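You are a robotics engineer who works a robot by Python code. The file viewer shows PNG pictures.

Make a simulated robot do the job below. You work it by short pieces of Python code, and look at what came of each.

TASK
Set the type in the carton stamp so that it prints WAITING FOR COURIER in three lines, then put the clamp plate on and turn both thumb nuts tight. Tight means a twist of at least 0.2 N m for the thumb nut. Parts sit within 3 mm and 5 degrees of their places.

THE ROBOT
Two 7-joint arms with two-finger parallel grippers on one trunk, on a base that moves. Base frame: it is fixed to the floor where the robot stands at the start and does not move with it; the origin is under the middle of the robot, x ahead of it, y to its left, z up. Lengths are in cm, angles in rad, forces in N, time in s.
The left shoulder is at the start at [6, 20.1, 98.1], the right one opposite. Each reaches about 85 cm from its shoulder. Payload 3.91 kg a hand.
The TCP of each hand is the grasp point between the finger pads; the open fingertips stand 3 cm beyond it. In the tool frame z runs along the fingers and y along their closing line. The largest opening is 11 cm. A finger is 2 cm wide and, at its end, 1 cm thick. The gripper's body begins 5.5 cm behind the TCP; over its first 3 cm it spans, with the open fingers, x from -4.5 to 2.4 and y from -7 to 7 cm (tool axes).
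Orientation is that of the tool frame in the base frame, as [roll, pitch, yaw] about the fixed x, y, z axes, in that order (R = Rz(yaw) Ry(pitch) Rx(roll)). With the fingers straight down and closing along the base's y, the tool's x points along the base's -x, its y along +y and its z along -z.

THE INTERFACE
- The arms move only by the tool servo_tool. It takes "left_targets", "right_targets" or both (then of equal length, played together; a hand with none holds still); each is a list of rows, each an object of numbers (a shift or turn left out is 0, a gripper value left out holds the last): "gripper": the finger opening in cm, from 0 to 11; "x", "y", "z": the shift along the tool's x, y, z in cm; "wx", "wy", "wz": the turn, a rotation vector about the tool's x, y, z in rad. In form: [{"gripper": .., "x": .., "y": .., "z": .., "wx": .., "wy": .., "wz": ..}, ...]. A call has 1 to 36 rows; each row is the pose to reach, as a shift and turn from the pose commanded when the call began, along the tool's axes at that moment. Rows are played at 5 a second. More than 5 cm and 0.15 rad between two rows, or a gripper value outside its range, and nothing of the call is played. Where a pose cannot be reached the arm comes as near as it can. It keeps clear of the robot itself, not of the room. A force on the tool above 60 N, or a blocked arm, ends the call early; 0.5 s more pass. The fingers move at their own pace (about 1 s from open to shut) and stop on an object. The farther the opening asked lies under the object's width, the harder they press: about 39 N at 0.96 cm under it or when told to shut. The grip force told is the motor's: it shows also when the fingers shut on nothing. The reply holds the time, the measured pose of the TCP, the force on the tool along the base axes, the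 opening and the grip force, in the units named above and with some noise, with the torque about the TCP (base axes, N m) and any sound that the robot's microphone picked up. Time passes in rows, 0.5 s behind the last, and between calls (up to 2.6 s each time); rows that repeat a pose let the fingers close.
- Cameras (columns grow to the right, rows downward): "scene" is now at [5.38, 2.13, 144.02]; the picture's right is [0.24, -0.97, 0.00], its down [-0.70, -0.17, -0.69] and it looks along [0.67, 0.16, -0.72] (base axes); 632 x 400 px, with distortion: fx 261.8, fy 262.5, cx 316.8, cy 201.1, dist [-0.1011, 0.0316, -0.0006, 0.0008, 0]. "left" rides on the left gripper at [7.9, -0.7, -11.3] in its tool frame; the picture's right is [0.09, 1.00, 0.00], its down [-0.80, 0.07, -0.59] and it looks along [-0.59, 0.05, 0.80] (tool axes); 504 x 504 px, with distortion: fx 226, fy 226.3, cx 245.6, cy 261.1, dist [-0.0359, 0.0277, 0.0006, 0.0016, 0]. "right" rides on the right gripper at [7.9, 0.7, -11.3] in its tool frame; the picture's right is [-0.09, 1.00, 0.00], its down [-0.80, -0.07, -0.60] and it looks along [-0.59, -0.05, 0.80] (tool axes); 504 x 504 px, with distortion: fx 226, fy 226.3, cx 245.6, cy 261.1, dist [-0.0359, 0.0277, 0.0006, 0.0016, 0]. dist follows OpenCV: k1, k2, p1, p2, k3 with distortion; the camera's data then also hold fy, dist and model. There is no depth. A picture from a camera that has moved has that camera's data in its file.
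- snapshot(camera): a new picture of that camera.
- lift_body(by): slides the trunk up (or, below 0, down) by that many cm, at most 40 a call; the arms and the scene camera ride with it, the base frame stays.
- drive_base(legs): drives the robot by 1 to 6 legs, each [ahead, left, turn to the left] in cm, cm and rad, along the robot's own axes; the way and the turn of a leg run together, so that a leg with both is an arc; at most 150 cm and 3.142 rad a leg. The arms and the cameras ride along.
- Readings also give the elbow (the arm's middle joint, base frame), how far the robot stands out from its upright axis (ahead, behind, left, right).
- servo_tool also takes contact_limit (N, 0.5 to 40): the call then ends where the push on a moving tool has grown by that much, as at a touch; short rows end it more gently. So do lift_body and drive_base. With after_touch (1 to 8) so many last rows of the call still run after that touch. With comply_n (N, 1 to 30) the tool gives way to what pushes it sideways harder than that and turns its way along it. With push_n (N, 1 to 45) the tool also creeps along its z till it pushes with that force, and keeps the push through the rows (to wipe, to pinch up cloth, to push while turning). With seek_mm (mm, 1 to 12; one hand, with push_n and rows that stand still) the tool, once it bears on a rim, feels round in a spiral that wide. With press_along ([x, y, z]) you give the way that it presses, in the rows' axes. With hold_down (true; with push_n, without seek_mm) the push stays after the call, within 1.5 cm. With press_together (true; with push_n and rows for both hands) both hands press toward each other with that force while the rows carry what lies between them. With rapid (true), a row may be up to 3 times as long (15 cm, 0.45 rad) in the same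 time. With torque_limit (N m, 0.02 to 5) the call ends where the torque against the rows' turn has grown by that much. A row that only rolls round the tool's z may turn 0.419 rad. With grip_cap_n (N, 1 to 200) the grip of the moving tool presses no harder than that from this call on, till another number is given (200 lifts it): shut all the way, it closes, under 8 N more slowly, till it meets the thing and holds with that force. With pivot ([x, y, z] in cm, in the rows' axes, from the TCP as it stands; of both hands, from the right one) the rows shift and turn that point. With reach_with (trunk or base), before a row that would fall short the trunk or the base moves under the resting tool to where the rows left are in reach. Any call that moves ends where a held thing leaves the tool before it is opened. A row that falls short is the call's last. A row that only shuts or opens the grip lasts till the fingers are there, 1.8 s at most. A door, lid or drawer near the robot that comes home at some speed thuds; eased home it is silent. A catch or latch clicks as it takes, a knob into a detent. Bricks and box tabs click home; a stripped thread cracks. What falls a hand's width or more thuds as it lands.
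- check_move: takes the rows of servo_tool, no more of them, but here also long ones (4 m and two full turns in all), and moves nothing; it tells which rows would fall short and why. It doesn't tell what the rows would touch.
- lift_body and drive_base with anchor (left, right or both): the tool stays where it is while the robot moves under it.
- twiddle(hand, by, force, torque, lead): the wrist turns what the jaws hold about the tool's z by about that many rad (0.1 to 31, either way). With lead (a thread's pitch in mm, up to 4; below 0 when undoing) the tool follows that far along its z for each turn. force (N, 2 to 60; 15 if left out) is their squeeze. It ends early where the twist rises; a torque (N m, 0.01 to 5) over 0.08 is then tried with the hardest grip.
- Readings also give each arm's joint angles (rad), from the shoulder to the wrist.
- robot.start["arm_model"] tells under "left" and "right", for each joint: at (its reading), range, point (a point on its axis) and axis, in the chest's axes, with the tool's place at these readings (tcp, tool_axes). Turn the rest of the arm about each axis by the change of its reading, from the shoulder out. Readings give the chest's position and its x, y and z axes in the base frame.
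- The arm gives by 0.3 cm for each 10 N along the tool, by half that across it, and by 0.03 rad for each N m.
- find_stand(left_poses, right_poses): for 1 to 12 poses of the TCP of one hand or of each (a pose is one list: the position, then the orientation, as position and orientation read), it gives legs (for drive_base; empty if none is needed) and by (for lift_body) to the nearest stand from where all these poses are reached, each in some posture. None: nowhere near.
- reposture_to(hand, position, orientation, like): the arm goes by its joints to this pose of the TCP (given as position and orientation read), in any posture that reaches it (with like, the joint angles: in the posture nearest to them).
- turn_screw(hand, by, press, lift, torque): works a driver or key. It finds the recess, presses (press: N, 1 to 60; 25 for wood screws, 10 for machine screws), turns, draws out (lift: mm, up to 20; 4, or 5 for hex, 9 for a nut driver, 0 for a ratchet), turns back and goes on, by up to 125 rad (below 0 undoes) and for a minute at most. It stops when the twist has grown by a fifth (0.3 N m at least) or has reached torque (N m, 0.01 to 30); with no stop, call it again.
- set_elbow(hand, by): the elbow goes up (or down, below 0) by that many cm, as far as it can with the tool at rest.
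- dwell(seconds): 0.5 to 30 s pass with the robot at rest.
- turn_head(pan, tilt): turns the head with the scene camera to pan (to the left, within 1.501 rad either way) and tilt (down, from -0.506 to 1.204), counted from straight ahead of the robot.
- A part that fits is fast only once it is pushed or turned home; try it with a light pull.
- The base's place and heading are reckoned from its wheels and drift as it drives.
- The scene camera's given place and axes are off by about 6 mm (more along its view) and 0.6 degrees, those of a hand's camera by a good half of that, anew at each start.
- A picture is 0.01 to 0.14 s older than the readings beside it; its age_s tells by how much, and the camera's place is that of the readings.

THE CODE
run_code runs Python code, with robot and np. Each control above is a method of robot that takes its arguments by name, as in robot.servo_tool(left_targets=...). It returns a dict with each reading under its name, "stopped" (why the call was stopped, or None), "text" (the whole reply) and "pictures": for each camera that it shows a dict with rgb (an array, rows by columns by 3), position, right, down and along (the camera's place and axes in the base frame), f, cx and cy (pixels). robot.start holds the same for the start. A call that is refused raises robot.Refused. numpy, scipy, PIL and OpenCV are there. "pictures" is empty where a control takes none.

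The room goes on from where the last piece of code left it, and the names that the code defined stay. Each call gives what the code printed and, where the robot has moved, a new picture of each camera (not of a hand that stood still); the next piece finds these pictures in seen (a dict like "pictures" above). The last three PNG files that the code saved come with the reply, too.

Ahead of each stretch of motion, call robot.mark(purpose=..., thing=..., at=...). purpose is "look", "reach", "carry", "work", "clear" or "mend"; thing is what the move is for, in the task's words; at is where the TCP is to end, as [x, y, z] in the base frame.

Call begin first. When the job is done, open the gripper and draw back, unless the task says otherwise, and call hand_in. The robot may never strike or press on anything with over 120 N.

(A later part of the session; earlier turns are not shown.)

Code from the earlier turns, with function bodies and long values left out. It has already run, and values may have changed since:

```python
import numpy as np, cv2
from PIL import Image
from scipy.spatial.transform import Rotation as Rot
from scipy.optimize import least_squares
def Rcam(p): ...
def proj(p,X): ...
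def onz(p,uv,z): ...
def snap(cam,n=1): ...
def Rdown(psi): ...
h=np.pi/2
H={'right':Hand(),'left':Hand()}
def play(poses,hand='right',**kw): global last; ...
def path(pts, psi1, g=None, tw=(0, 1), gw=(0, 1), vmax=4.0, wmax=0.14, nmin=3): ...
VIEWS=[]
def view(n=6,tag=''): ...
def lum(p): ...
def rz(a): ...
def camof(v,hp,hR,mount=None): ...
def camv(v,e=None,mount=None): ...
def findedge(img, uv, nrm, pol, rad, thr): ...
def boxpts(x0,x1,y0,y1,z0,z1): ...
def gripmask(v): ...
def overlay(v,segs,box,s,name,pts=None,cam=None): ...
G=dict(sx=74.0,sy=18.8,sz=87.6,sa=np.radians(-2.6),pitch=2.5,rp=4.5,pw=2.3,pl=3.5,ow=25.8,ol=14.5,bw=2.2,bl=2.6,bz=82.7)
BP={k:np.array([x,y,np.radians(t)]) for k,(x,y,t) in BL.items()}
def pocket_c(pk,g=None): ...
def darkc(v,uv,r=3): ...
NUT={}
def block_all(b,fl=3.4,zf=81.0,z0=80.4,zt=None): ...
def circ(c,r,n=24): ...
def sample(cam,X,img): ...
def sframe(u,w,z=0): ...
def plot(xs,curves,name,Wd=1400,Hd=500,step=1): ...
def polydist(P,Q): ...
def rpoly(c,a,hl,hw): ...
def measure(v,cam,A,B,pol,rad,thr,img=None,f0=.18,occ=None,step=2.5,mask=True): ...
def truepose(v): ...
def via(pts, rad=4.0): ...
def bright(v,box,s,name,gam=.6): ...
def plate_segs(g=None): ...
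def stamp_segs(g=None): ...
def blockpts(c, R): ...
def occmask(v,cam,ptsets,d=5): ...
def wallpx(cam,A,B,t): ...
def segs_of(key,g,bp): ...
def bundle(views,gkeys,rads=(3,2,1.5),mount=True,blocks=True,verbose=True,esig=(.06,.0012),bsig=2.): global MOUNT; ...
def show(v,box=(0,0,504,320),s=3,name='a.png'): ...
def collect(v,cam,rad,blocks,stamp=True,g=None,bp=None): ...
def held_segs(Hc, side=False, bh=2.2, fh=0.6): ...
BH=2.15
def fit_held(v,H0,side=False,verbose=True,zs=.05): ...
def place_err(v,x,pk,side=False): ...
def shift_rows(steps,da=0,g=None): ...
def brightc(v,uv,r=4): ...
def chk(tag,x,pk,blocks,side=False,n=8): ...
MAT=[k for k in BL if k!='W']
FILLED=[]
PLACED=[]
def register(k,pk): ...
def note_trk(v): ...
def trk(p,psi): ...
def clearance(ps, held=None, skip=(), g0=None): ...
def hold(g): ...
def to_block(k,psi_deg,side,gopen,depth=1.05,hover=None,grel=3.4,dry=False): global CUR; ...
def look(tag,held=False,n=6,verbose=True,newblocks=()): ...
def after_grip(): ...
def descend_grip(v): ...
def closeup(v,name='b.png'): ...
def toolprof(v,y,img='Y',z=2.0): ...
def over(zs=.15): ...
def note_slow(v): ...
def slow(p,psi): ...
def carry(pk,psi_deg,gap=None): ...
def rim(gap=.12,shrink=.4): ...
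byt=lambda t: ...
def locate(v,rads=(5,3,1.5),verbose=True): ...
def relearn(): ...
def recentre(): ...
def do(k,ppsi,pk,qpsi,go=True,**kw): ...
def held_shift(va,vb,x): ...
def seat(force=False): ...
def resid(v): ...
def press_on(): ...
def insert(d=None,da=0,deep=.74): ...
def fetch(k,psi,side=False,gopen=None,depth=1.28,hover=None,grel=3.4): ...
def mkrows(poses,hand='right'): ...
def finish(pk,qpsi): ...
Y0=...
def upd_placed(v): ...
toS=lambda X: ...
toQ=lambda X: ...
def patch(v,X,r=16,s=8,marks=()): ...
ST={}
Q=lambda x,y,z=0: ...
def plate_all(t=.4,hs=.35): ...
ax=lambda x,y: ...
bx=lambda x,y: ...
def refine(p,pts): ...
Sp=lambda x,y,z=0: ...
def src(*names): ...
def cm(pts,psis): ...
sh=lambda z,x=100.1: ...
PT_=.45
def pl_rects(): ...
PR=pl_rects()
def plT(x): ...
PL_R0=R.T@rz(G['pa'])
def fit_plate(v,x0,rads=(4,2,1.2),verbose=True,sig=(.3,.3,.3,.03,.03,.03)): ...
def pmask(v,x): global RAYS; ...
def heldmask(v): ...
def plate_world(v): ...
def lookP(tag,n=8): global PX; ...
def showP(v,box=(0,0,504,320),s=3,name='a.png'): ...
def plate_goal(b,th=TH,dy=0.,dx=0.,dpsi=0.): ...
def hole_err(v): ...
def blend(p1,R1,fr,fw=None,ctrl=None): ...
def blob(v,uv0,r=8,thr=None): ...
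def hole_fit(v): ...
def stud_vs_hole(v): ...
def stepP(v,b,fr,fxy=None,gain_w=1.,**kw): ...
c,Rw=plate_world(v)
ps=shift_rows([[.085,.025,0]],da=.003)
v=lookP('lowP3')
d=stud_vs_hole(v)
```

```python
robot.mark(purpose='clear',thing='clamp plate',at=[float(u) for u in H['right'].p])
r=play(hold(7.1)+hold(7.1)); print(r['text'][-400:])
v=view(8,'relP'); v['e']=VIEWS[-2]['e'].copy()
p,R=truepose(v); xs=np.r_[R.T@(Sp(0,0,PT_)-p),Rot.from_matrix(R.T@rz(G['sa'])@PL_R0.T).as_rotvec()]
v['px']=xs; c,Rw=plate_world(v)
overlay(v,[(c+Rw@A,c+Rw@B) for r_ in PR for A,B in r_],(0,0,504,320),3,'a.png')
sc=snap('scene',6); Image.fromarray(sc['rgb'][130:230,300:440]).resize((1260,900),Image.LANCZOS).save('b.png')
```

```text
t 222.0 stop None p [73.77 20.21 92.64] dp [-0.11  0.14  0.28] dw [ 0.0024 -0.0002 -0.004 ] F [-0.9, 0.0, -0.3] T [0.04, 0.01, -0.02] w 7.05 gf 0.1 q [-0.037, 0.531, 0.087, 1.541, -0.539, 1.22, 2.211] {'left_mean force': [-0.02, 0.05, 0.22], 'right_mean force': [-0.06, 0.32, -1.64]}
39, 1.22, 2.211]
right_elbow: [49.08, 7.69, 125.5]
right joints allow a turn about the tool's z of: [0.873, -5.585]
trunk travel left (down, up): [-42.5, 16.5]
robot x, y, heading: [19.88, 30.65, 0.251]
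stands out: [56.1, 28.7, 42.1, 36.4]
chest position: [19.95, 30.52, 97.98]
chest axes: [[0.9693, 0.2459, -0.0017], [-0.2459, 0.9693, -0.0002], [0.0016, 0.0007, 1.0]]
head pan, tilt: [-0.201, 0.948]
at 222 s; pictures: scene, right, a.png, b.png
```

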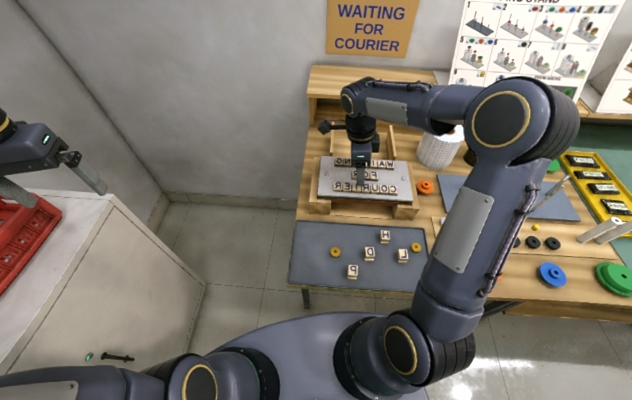

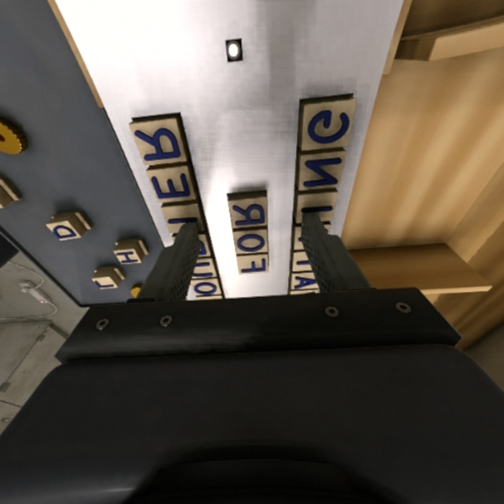

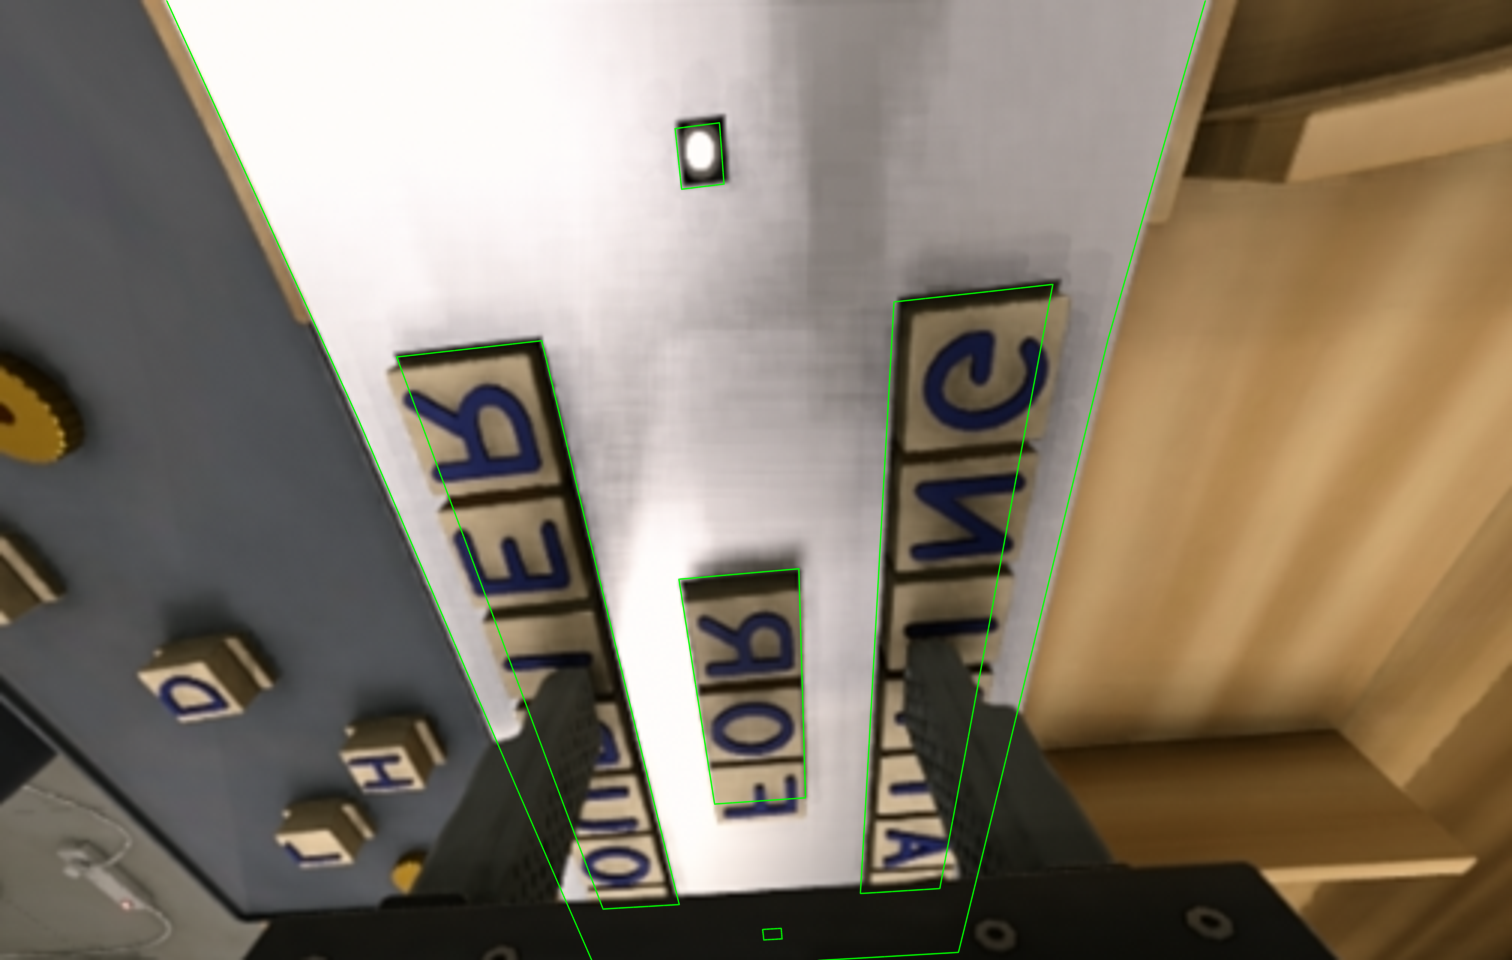

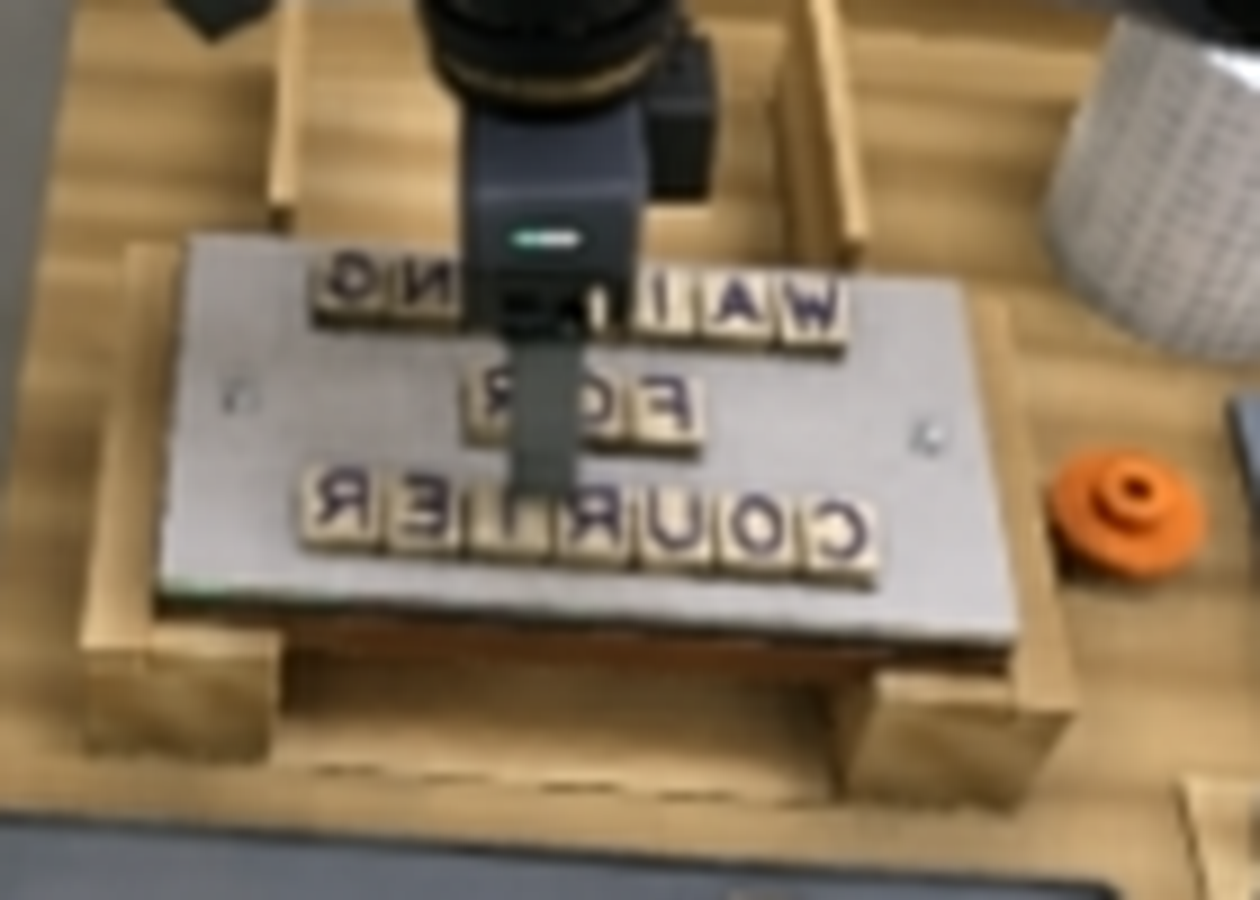

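```python
print(NUT)
cand=[]
for i,u in enumerate(VIEWS):
    if 'e' not in u: continue
    cam=camv(u); gm=None
    for n in NUT:
        P=np.r_[NUT[n][:2],81.2]; c=Rcam(cam)@(P-cam['position'])
        if c[2]<3 or np.abs(c[:2]).max()>1.0*c[2]: continue
        uv=proj(cam,P)[0]
        if uv[1]>270 or (190<uv[0]<310 and uv[1]>200): continue
        d=cam['position']-P; el=np.degrees(np.arctan2(d[2],np.hypot(*d[:2]))); cand.append((np.linalg.norm(d),el,i,n,uv))
cand.sort(key=lambda c:c[0]/np.cos(np.radians(c[1]))**1.0)
tiles=[]
for dist,el,i,n,uv in cand[:12]:
    u=VIEWS[i]; cam=camv(u); P=np.r_[NUT[n][:2],81.2]; a_=P-cam['position']; a_/=np.linalg.norm(a_); rr=np.cross(a_,[0,0,1.]); rr/=np.linalg.norm(rr); dd=np.cross(a_,rr)
    g_=np.linspace(-2,2,320); X=P+g_[None,:,None]*rr+g_[:,None,None]*dd; q=proj(cam,X.reshape(-1,3)).reshape(320,320,2).astype(np.float32)
    t_=cv2.remap((255*(u['rgb']/255.)**.7).astype(np.uint8),q[...,0],q[...,1],cv2.INTER_CUBIC); cv2.putText(t_,f"{n} {u['tag']} d{dist:.0f} el{el:.0f}",(4,16),0,.5,(255,255,255),1); tiles.append(t_)
Image.fromarray(np.concatenate([np.concatenate(tiles[i:i+4],1) for i in(0,4,8)],0)).save('a.png')
```

```text
{'n1': array([53.47529045, 26.35332183, 81.4643784 ]), 'n2': array([55.49886934,  4.64811189, 81.53372845])}
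at 222 s; pictures: a.png
```

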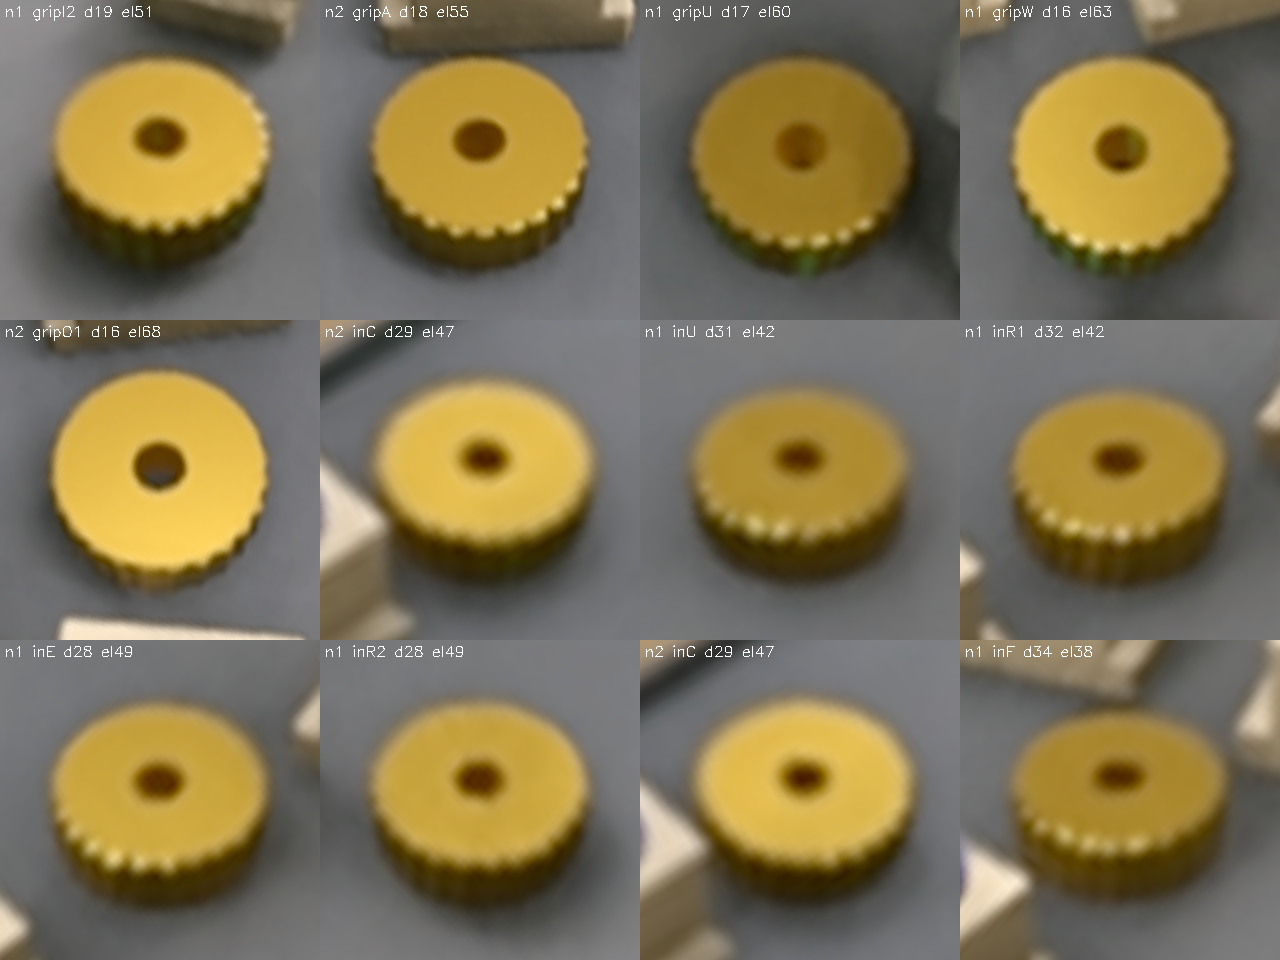

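```python
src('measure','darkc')
for u in VIEWS:
    if u['tag'] in('hovW','gripW','afterturn','allset') and 'e' in u:
        cam=camv(u); uv0=proj(cam,ST['r'])[0]
        if 10<uv0[1]<280:
            try:
                uv,sz=blob(u,uv0,thr=200); print(u['tag'],np.round(rz(G['sa']).T@(np.ravel(onz(cam,uv,ST['r'][2]))-Sp(0,0)),3),sz)
            except Exception as ex: print(u['tag'],ex)
a1=H['right'].psi
for pp in(0,-30,30):
    P=[[73.8,20.1,94.5],[53.5,26.35,92],[53.5,26.35,83.7],[53.5,26.35,93],[74.1,29.2,94],[74.1,29.2,91.2],[74.1,29.2,91.2],[74.1,29.2,91.2]]
    print(pp,cm(P,[a1]+[np.radians(pp)]*3+[h,h,0,-h])['text'])
```

```text
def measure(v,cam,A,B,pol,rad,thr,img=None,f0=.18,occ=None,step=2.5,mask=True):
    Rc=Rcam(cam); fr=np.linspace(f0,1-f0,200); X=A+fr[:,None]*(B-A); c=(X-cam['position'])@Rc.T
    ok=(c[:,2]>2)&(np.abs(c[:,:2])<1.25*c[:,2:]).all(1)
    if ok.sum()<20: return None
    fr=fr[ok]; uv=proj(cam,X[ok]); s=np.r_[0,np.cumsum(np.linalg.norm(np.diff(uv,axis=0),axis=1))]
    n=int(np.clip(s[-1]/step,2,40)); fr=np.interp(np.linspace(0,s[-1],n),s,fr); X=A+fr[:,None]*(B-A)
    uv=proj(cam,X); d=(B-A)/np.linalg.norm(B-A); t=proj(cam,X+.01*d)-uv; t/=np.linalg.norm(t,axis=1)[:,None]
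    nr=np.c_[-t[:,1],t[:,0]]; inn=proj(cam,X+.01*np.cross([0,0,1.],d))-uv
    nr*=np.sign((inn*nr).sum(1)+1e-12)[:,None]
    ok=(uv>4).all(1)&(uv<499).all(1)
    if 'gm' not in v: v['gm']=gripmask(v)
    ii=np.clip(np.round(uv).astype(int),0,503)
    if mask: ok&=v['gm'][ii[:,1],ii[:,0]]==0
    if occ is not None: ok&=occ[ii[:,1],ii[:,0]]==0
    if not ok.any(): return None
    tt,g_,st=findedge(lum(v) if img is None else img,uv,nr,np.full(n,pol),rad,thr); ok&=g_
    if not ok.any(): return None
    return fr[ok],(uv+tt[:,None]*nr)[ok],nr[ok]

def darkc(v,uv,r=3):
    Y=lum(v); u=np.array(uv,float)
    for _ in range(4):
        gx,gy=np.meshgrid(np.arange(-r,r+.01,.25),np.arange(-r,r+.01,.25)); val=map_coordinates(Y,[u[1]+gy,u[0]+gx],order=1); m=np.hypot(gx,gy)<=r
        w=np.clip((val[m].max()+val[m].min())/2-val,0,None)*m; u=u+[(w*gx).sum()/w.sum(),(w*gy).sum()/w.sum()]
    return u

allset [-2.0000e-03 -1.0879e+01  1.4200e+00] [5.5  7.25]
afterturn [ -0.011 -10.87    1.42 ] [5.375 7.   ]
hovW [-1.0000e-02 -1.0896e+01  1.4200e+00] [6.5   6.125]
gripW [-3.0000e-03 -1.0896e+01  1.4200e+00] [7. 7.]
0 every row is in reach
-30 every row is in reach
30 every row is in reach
at 222 s; pictures: scene
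```

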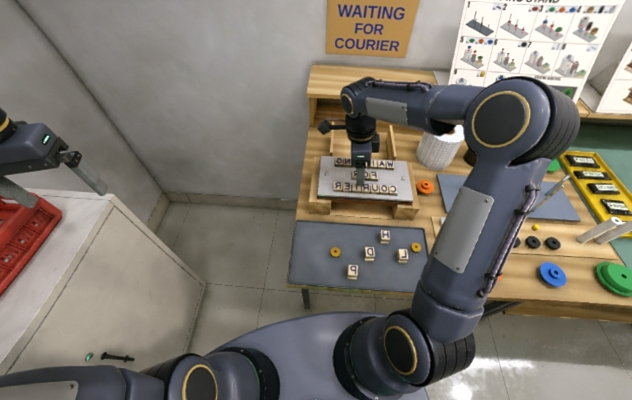

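```python
ST['l']=Sp(-.003,10.868,1.42); ST['r']=Sp(-.006,-10.882,1.42)
G_old=dict(G); G.update(px=G['sx'],py=G['sy'],pz=G['sz']+PT_,pa=G['sa'])
NT=.9; NZ=81.48; FLOOR=G['bz']-BH
_collect2=collect
def collect(v,cam,rad,blocks,stamp=True,g=None,bp=None):
    if not v.get('lid'): return _collect2(v,cam,rad,blocks,stamp,g,bp)
    obs=[]; bp=bp or BP; g=g or G; lum(v); cf=camof(v,np.zeros(3),np.eye(3))
    held=occmask(v,cf,[boxpts(-1.5,1.5,-1.5,1.5,2.1,3.3)]) if v.get('held') else np.zeros((504,504),np.uint8)
    for n in ON: held=held|occmask(v,cam,[boxpts(-1.4,1.4,-1.4,1.4,-1,ON[n])+ST[n]])
    stampocc=held|occmask(v,cam,[boxpts(-8.3,8.3,-15,15,-7,.5)@rz(g['sa']).T+pocket_c((0,0))],3) if cam['position'][0]>66 else held
    for k in blocks:
        for i,(A,B) in enumerate(segs_of(k,g,bp)):
            d=(B-A)/np.linalg.norm(B-A); w=cam['position']-A; out=-(w@np.cross([0,0,1.],d))/w[2]
            pk=FILLED[PLACED.index(k)] if k[0]=='@' else None
            nbr=pk is not None and ((i==1 and (pk[0],pk[1]+1) in FILLED) or (i==3 and (pk[0],pk[1]-1) in FILLED))
            if pk is not None and out<.03 and not nbr: o=measure(v,cam,A,B,1,rad,7,img=v['RB'],occ=held)
            else: o=measure(v,cam,A,B,1,rad,12,occ=held if k[0]=='@' else stampocc)
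            if o: obs.append((k,i)+o)
    return obs
ON={}
def lookN(tag,held=False,n=8,blocks=None):
    v=view(n,tag); v['held']=held; v['side']=False; v['lid']=True; v['plate']=False; v['blocks']=blocks or list(MAT)+PLACED; v['filled']=list(FILLED)
    locate(v); p,R=truepose(v); print('  track',np.round(p-v['cmd'][0],3),np.round(Rot.from_matrix(R@v['cmd'][1].T).as_rotvec(),4)); return v
def showN(v,box=(0,0,504,320),s=3,name='a.png',extra=[]):
    overlay(v,[s_ for k in v['blocks'] for s_ in segs_of(k,G,BP) if (Rcam(v)@(s_[0]-v['position']))[2]>5]+list(extra),box,s,name,v.get('uv'))
def ring(c,r,R=np.eye(3),n=24):
    t=np.linspace(0,2*np.pi,n+1); P=c+np.c_[r*np.cos(t),r*np.sin(t),0*t]@R.T; return list(zip(P[:-1],P[1:]))
print(segs_of('@A',G,BP)-np.r_[BP['@A'][:2],0], len(PLACED),len(FILLED))
assert all(np.linalg.norm(BP[k][:2]-pocket_c(pk)[:2])<.2 for k,pk in zip(PLACED,FILLED))
hd=H['right']; NTGT=np.r_[NUT['n1'][:2],FLOOR+.17+3]; end=NTGT+[0,0,1.3]-np.array([-.15,-.03,.1]); p0=hd.p.copy()
pts=via([p0,[p0[0],p0[1]+.1,94.6],[end[0],end[1],93.5],end],[1.6,6])
ps=path(pts,np.radians(-15),g=3.8,tw=(.07,.85),gw=(.15,.7),vmax=4.0)
print(len(ps),clearance(ps),robot.check_move(right_targets=mkrows(ps))['text'])
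```

```text
[[[ 1.26202186 -1.15933196 89.15625623]
  [ 1.34929982  1.05647516 89.15625623]]

 [[ 1.34929982  1.05647516 89.15625623]
  [-1.26202186  1.15933196 89.15625623]]

 [[-1.26202186  1.15933196 89.15625623]
  [-1.34929982 -1.05647516 89.15625623]]

 [[-1.34929982 -1.05647516 89.15625623]
  [ 1.26202186 -1.15933196 89.15625623]]] 17 17
14 {'@T': 0.28, '@I3': 0.1, '@R3': 0.28, '@I2': 0.1} every row is in reach
at 222 s; pictures: scene
```

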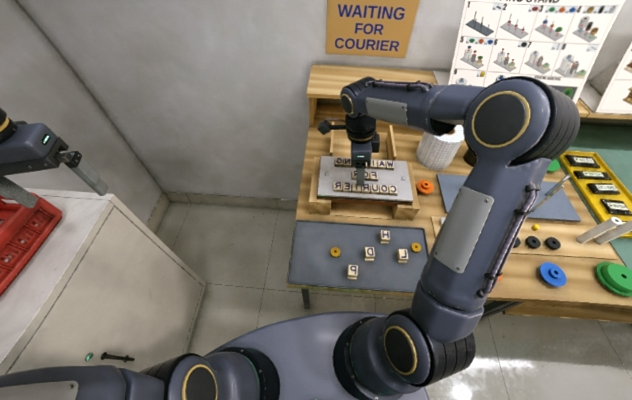

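```python
robot.mark(purpose='reach',thing='thumb nut',at=[float(u) for u in NTGT])
r=play(ps); v=lookN('hovN1')
def nut_fit(v,c0,cam=None,Rn=np.eye(3),free_z=False,rad=3,skip=None):
    # c0: centre of the top face. Fits hole and outer rim (top edge where it is a silhouette or a crease)
    cam=cam or camv(v); lum(v); c=np.array(c0,float); img=v['RB']; gm=gripmask(v)
    for rad_ in(rad,2,1.5):
        OBS=[]
        for j,(r_,pol,im,thr) in enumerate(((.315,-1,v['Y'],10),(1.33,1,v['RB'],12))):
            t=np.linspace(0,2*np.pi,24 if j==0 else 60,endpoint=False); D=np.c_[np.cos(t),np.sin(t),0*t]@Rn.T; uv=proj(cam,c+r_*D); nr=proj(cam,c+(r_-.01)*D)-uv
            tg=proj(cam,c+r_*D+.01*np.cross(Rn[:,2],D))-uv; n2=np.c_[-tg[:,1],tg[:,0]]; n2/=np.linalg.norm(n2,axis=1)[:,None]; n2*=np.sign((n2*nr).sum(1))[:,None]
            tt,ok,_=findedge(im,uv,n2,np.full(len(t),pol),rad_,thr)
            if j==1 and skip is not None: ok&=~skip(D)
            OBS.append((D[ok],(uv+tt[:,None]*n2)[ok],n2[ok]))
        def f(x,split=False):
            cc=c0+Rn@[x[0],x[1],x[4] if free_z else 0]
            ds=[((proj(cam,cc+x[2+j]*D)-U)*N).sum(1) if len(D) else np.zeros(0) for j,(D,U,N) in enumerate(OBS)]
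            if split: return ds
            d=np.concatenate(ds); return np.r_[np.sign(d)*np.sqrt(np.log1p((d/.5)**2)),(x[2]-.315)/.05,(x[3]-1.33)/.05,x[4]/.2]
        x=least_squares(f,np.r_[(Rn.T@(c-c0))[:2],.315,1.33,0]).x; c=c0+Rn@[x[0],x[1],x[4] if free_z else 0]
    print('  nut',np.round(c,3),'r',np.round(x[2:4],3),[(len(d),round(float(np.median(np.abs(d))),2)) for d in f(x,True) if len(d)]); v['nuv']=np.concatenate([o[1] for o in OBS]); return c
c=nut_fit(v,np.r_[NUT['n1'][:2],NZ]); showN(v,extra=ring(c,1.33)+ring(c,.315))
overlay(v,ring(c,1.33)+ring(c,.315)+ring(c-[0,0,NT],1.33),(205,175,295,260),10,'b.png',v['nuv'])
print(truepose(v)[0])
```

```text
t 225.1 stop None p [53.56 26.4  84.93] dp [-0.07  0.02 -0.01] dw [0.0016 0.0037 0.0032] F [-0.3, -0.2, -0.3] T [-0.01, 0.01, 0.04] w 3.84 gf 0.0 q [-0.066, 0.384, 0.344, 2.26, -0.661, 0.78, 1.442] {}
hovN1 {'B': (90, 0.13)} [-0.057  0.072 -0.04   0.001  0.     0.001]
  track [-0.165  0.088  0.02 ] [0.001  0.0044 0.0037]
  nut [53.492 26.313 81.48 ] r [0.32  1.311] [(24, 0.29), (60, 0.11)]
[53.46047703 26.47092284 84.95971246]
at 225 s; pictures: scene, right, a.png, b.png
```

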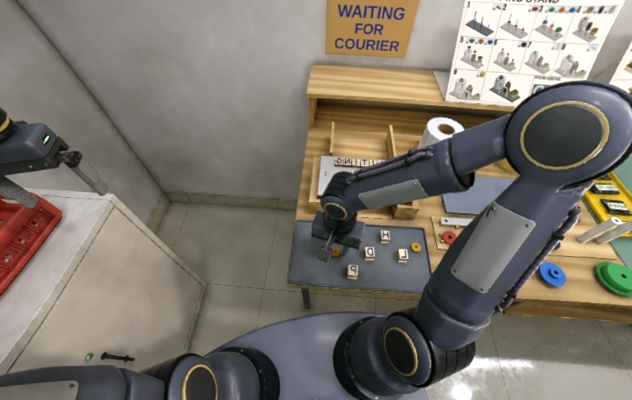

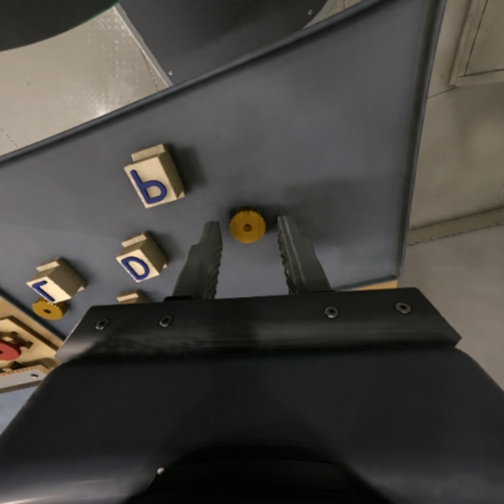

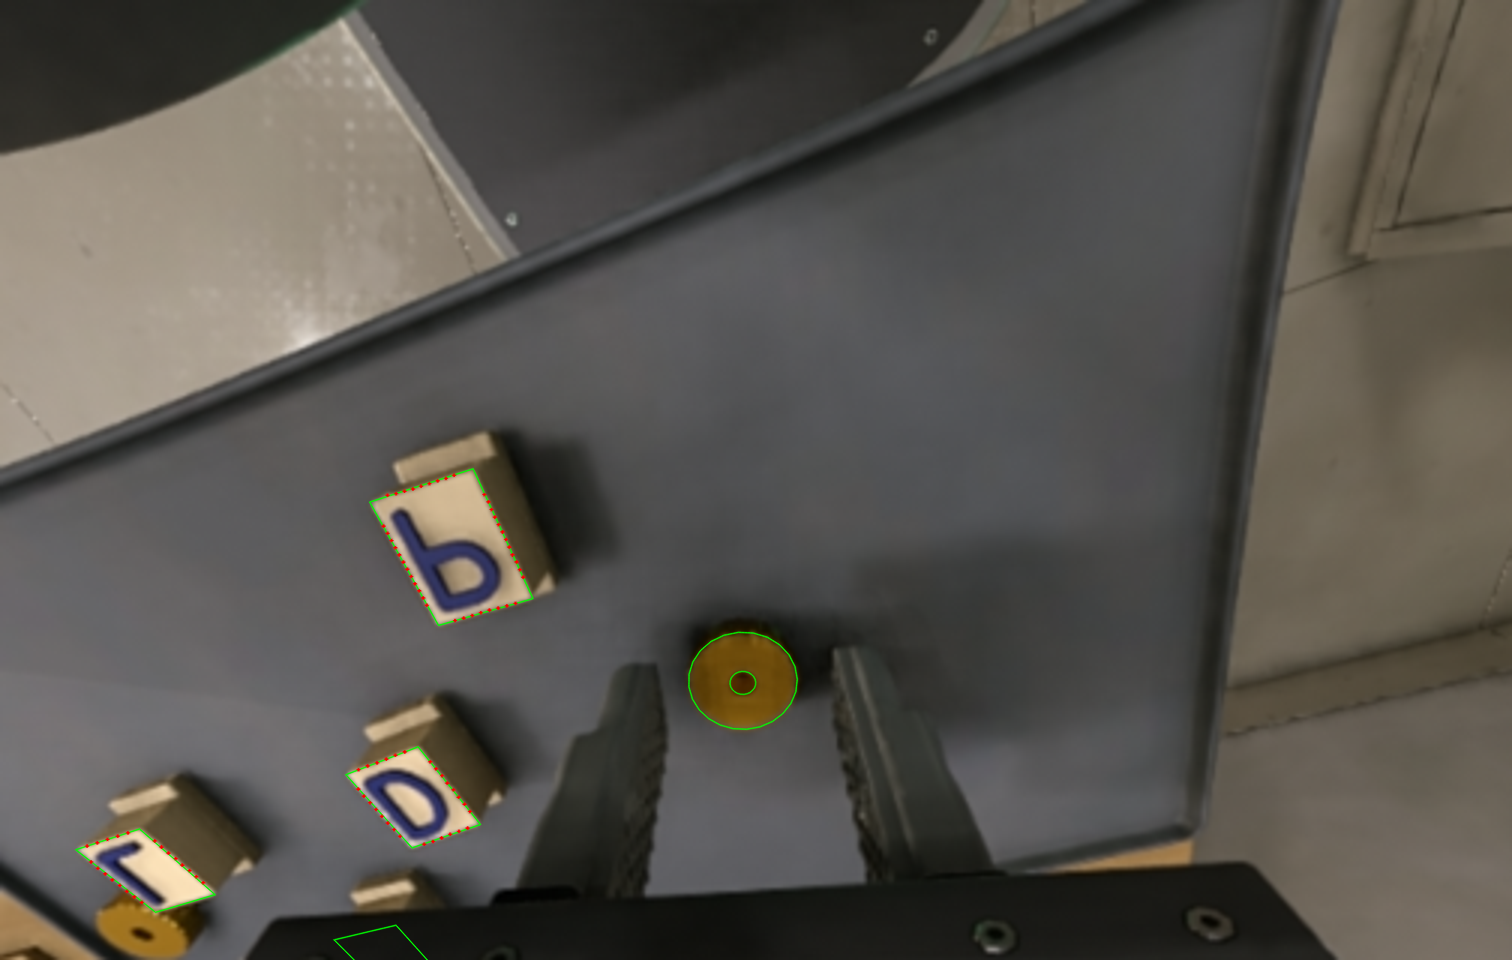

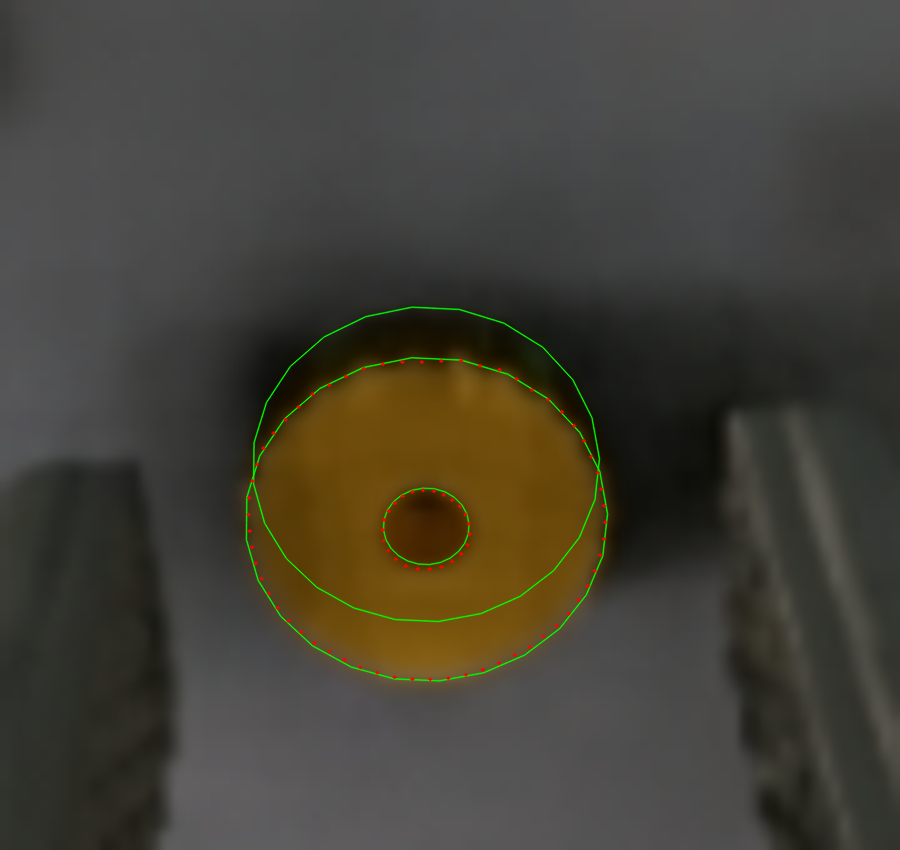

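```python
def grip_nut(v,c,tag):
    global NX
    p,R=truepose(v); hd=H['right']; tg=np.r_[c[:2],FLOOR+.17]
    d=tg-(p+R@[0,Y0,3]); e=p-v['cmd'][0]; d[:2]+=.3*(e-np.array([-.17,.02,.05]))[:2]; d[2]+=.5*(e[2]-.07)
    rows=shift_rows([[d[0]*.8,d[1]*.8,d[2]*.3],[d[0],d[1],d[2]*.75],d])
    r=play(rows+[(rows[-1][0],rows[-1][1],1.9)]); v=lookN(tag,held=True); p,R=truepose(v)
    n0=R.T@(np.r_[c[:2],NZ]-p); print('by map',np.round(n0,3)); n0[1]=Y0
    cf=camof(v,np.zeros(3),np.eye(3)); NX=nut_fit(v,n0,cam=cf,Rn=np.diag([1.,-1,-1]),skip=lambda D:np.abs(D[:,1])>.93)
    overlay(v,ring(NX,1.33)+ring(NX,.315),(205,185,295,270),10,'b.png',v['nuv'],cam=cf); return v
v=grip_nut(v,c+[.015,0,0],'gripN1'); VN=v
```

```text
t 226.7 stop None p [53.52 26.34 83.91] dp [-0.17  0.08  0.22] dw [0.0016 0.0037 0.0012] F [0.9, -0.2, 0.1] T [-0.02, -0.01, 0.02] w 2.39 gf 16.6 q [-0.047, 0.421, 0.347, 2.271, -0.712, 0.749, 1.482] {}
gripN1 {'B': (90, 0.15)} [-0.044  0.054 -0.136  0.001  0.001  0.001]
  track [-0.195  0.113  0.086] [0.0022 0.0049 0.0024]
by map [-0.039 -0.057  2.3  ]
  nut [-0.024 -0.034  2.3  ] r [0.333 1.314] [(10, 0.28), (46, 0.12)]
at 227 s; pictures: scene, right, b.png
```

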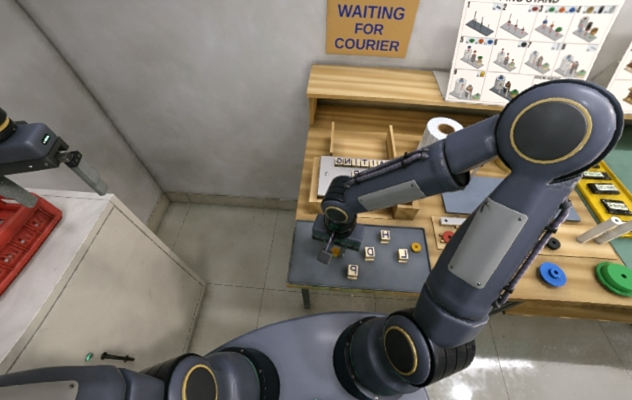

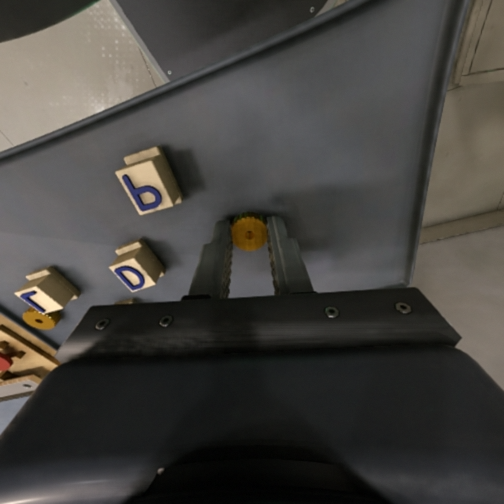

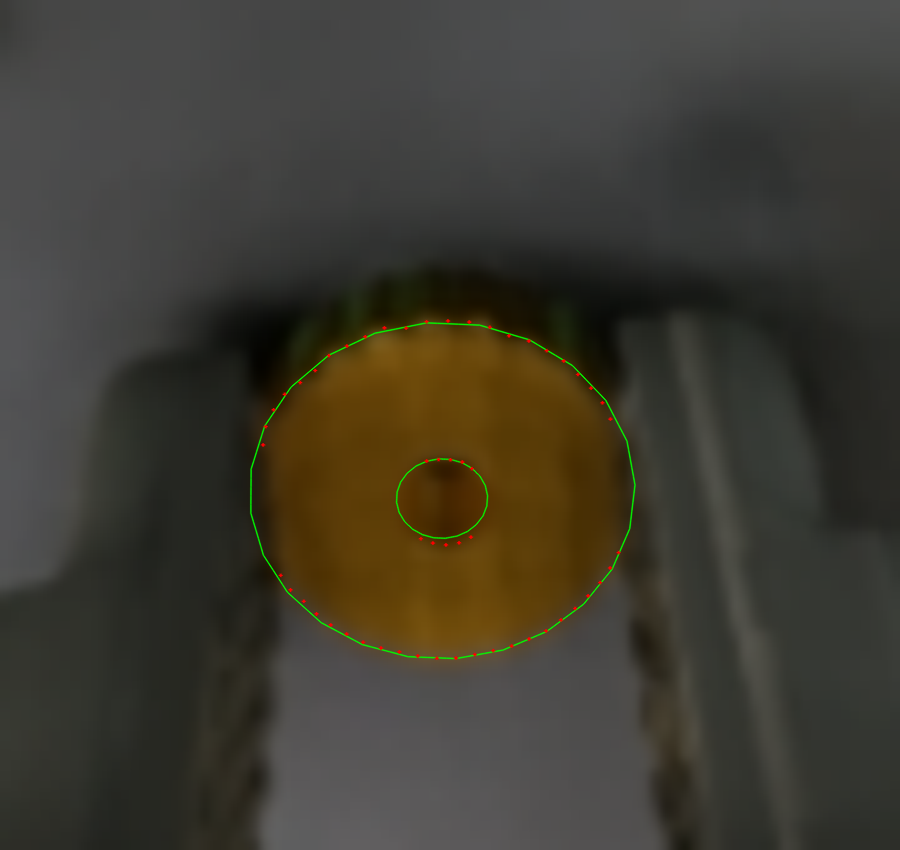

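```python
NX[0]-=.012; NX[1]=(NX[1]+Y0)/2
def nut_err(v,s):
    p,R=truepose(v); b=p+R@(NX+[0,0,NT]); d=ST[s]-b; print('  to stud',np.round(d,3),'lean',np.round(R[:2,2],4)); return d
def nut_carry(s,psi,e):
    hd=H['right']; tg=ST[s]-Rdown(psi)@(NX+[0,0,NT]); end=tg+[0,0,.45]-e; p0=hd.p.copy()
    pts=via([p0,[p0[0],p0[1],94.3],[end[0],end[1],94.8],end],[5.5,1.7]); L=np.linalg.norm(np.diff(pts,axis=0),axis=1).sum()
    ps=path(pts,psi,tw=(3.5/L,1-1.5/L),vmax=4.0); ps.append((end-[0,0,.1],ps[-1][1],None))
    gaps=clearance(ps,held=False); t_=robot.check_move(right_targets=mkrows(ps))['text']; print(len(ps),gaps,t_); return ps,tg
NUT_old=dict(NUT); NUT.pop('n1')
ps,tg=nut_carry('l',np.radians(88),np.array([-.1,-.08,.1]))
print(np.round([p_ for p_,_,_ in ps],1))
```

```text
18 {'plate': 0.22, 'stud': -0.2} every row is in reach
[[53.7 26.3 84.5]
 [53.7 26.3 86.7]
 [53.7 26.3 88.8]
 [53.9 26.3 90.7]
 [54.9 26.4 92.4]
 [56.4 26.7 93.6]
 [58.2 26.9 94.2]
 [60.1 27.2 94.4]
 [62.  27.5 94.5]
 [63.9 27.8 94.5]
 [65.8 28.  94.6]
 [67.7 28.3 94.6]
 [69.6 28.6 94.7]
 [71.5 28.9 94.7]
 [73.3 29.1 94.6]
 [74.1 29.2 93.4]
 [74.2 29.3 92.7]
 [74.2 29.3 92.6]]
at 227 s; pictures: scene
```

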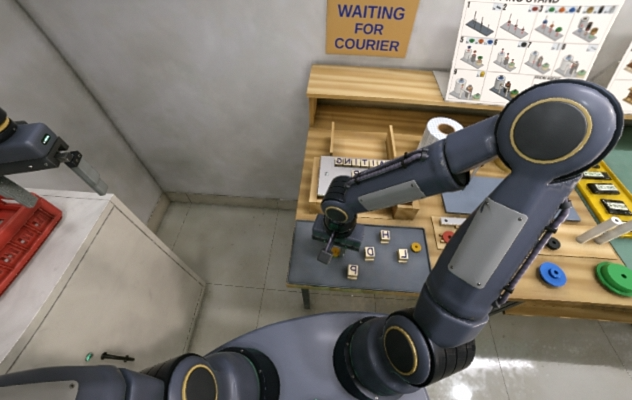

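```python
robot.mark(purpose='carry',thing='thumb nut',at=[float(u) for u in tg])
r=play(ps); v=lookN('overN1',held=True,blocks=list(PLACED))
cf=camof(v,np.zeros(3),np.eye(3)); n_=nut_fit(v,NX,cam=cf,Rn=np.diag([1.,-1,-1]),skip=lambda D:np.abs(D[:,1])>.93,rad=2)
d=nut_err(v,'l'); p,R=truepose(v)
showN(v,extra=[(Sp(0,0,PT_)+rz(G['sa'])@A,Sp(0,0,PT_)+rz(G['sa'])@B) for A,B in PR[0]+PR[5]])
overlay(v,ring(p+R@NX,1.33)+ring(p+R@NX,.315)+ring(ST['l'],.25)+ring(ST['l']-[0,0,.97],.3),(205,175,295,260),10,'b.png',v['nuv'])
```

```text
t 230.6 stop None p [74.22 29.28 92.66] dp [0.03 0.03 0.09] dw [ 0.0009 -0.0016 -0.0013] F [-0.1, 0.4, 0.4] T [-0.04, 0.0, 0.03] w 2.38 gf 16.5 q [0.176, 0.712, 0.635, 1.44, -0.754, 1.328, -0.651] {}
overN1 {'@': (415, 0.19)} [ 0.017  0.032  0.014  0.001 -0.    -0.003]
  track [-0.026  0.107  0.138] [ 0.001  -0.0011 -0.0034]
  nut [-0.078 -0.017  2.3  ] r [0.31  1.303] [(24, 0.08), (16, 0.26)]
  to stud [-0.078 -0.19  -0.388] lean [0.0011 0.001 ]
at 231 s; pictures: scene, right, a.png, b.png
```

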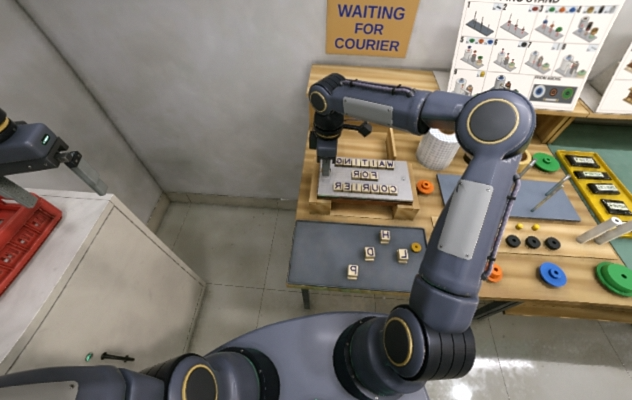

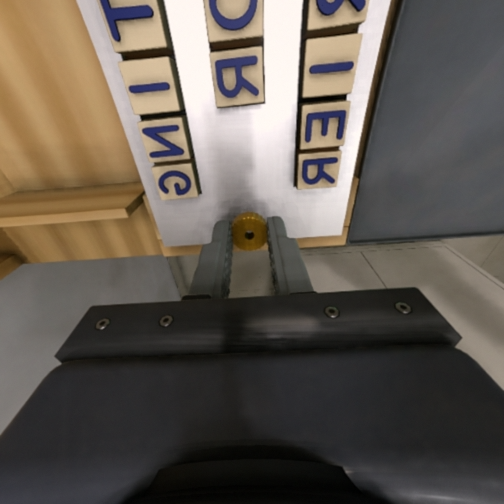

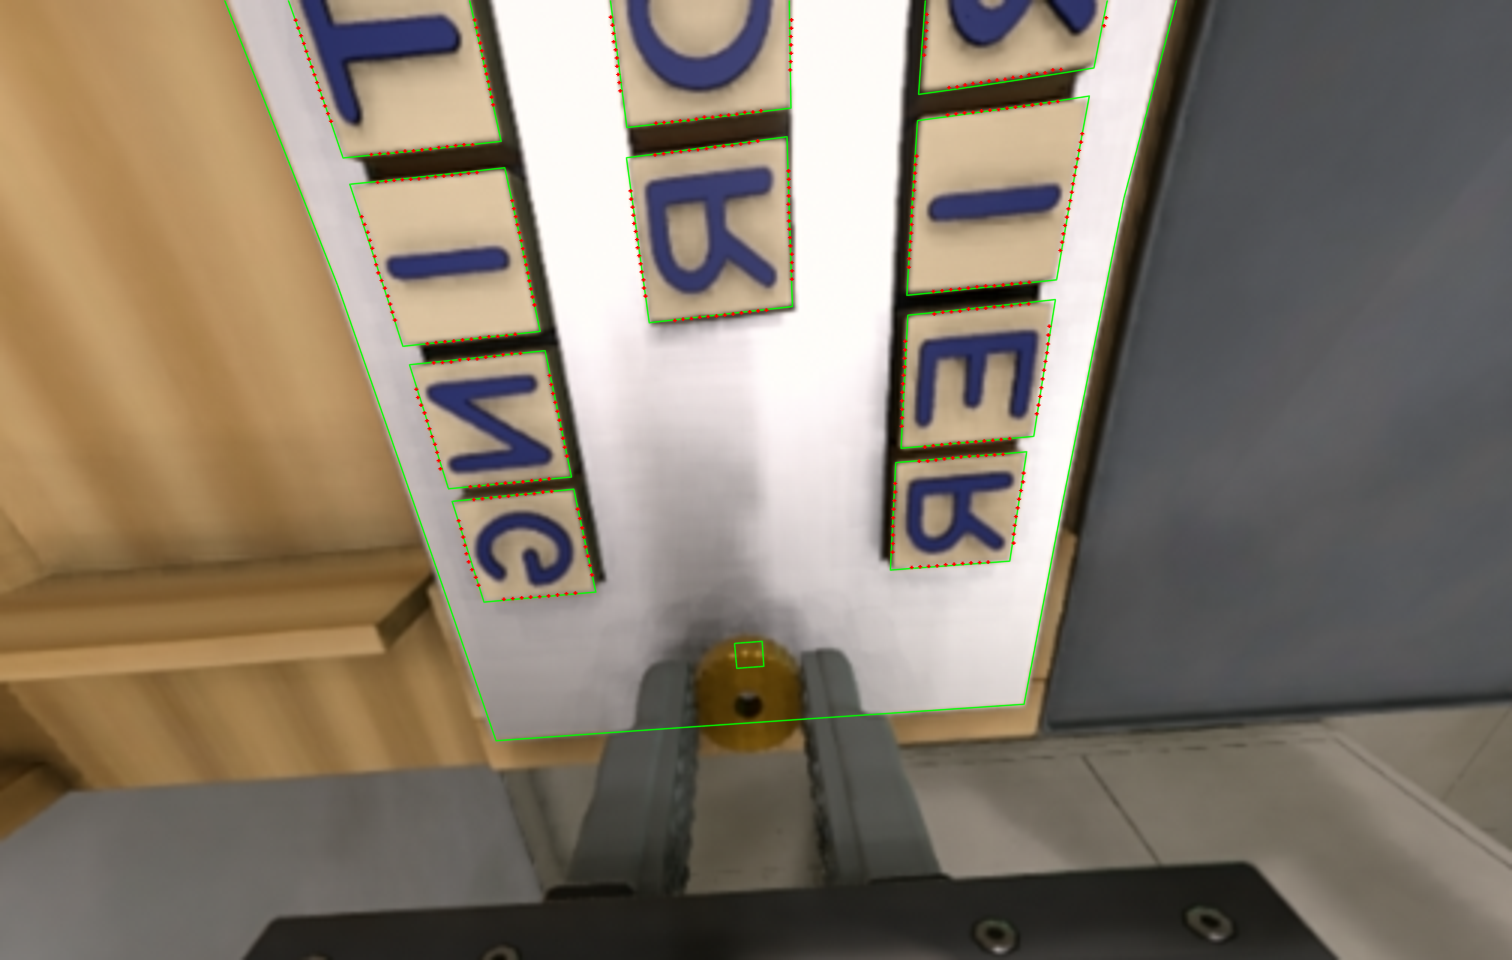

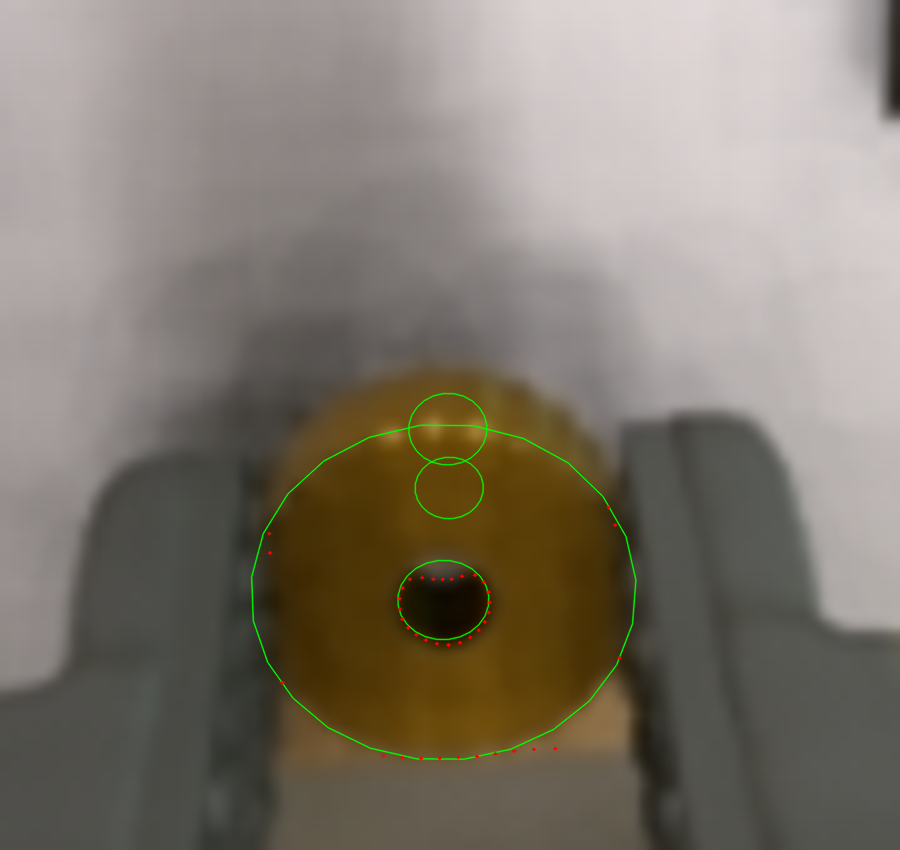

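```python
NX[0]=-.052; d=nut_err(v,'l'); e=truepose(v)[0]-v['cmd'][0]; d[:2]+=.3*(e-np.array([-.08,.04,.1]))[:2]
r=play(shift_rows([[d[0],d[1],z] for z in((d[2]+.1)*.5,d[2]+.1)])); v=lookN('rimN1',held=True,blocks=list(PLACED)); d=nut_err(v,'l')
```

```text
to stud [-0.078 -0.206 -0.388] lean [0.0011 0.001 ]
t 231.3 stop None p [74.13 29.16 92.44] dp [0.   0.09 0.16] dw [ 0.0009 -0.0016 -0.0013] F [-0.8, -0.1, 0.2] T [0.0, 0.0, 0.01] w 2.38 gf 16.4 q [0.182, 0.71, 0.634, 1.45, -0.754, 1.318, -0.649] {}
rimN1 {'@': (428, 0.2)} [-0.007  0.021 -0.03   0.001  0.    -0.003]
  track [-0.067  0.146  0.121] [ 0.0016 -0.0014 -0.0044]
  to stud [ 0.023 -0.061 -0.083] lean [0.0014 0.0016]
at 231 s; pictures: scene
```

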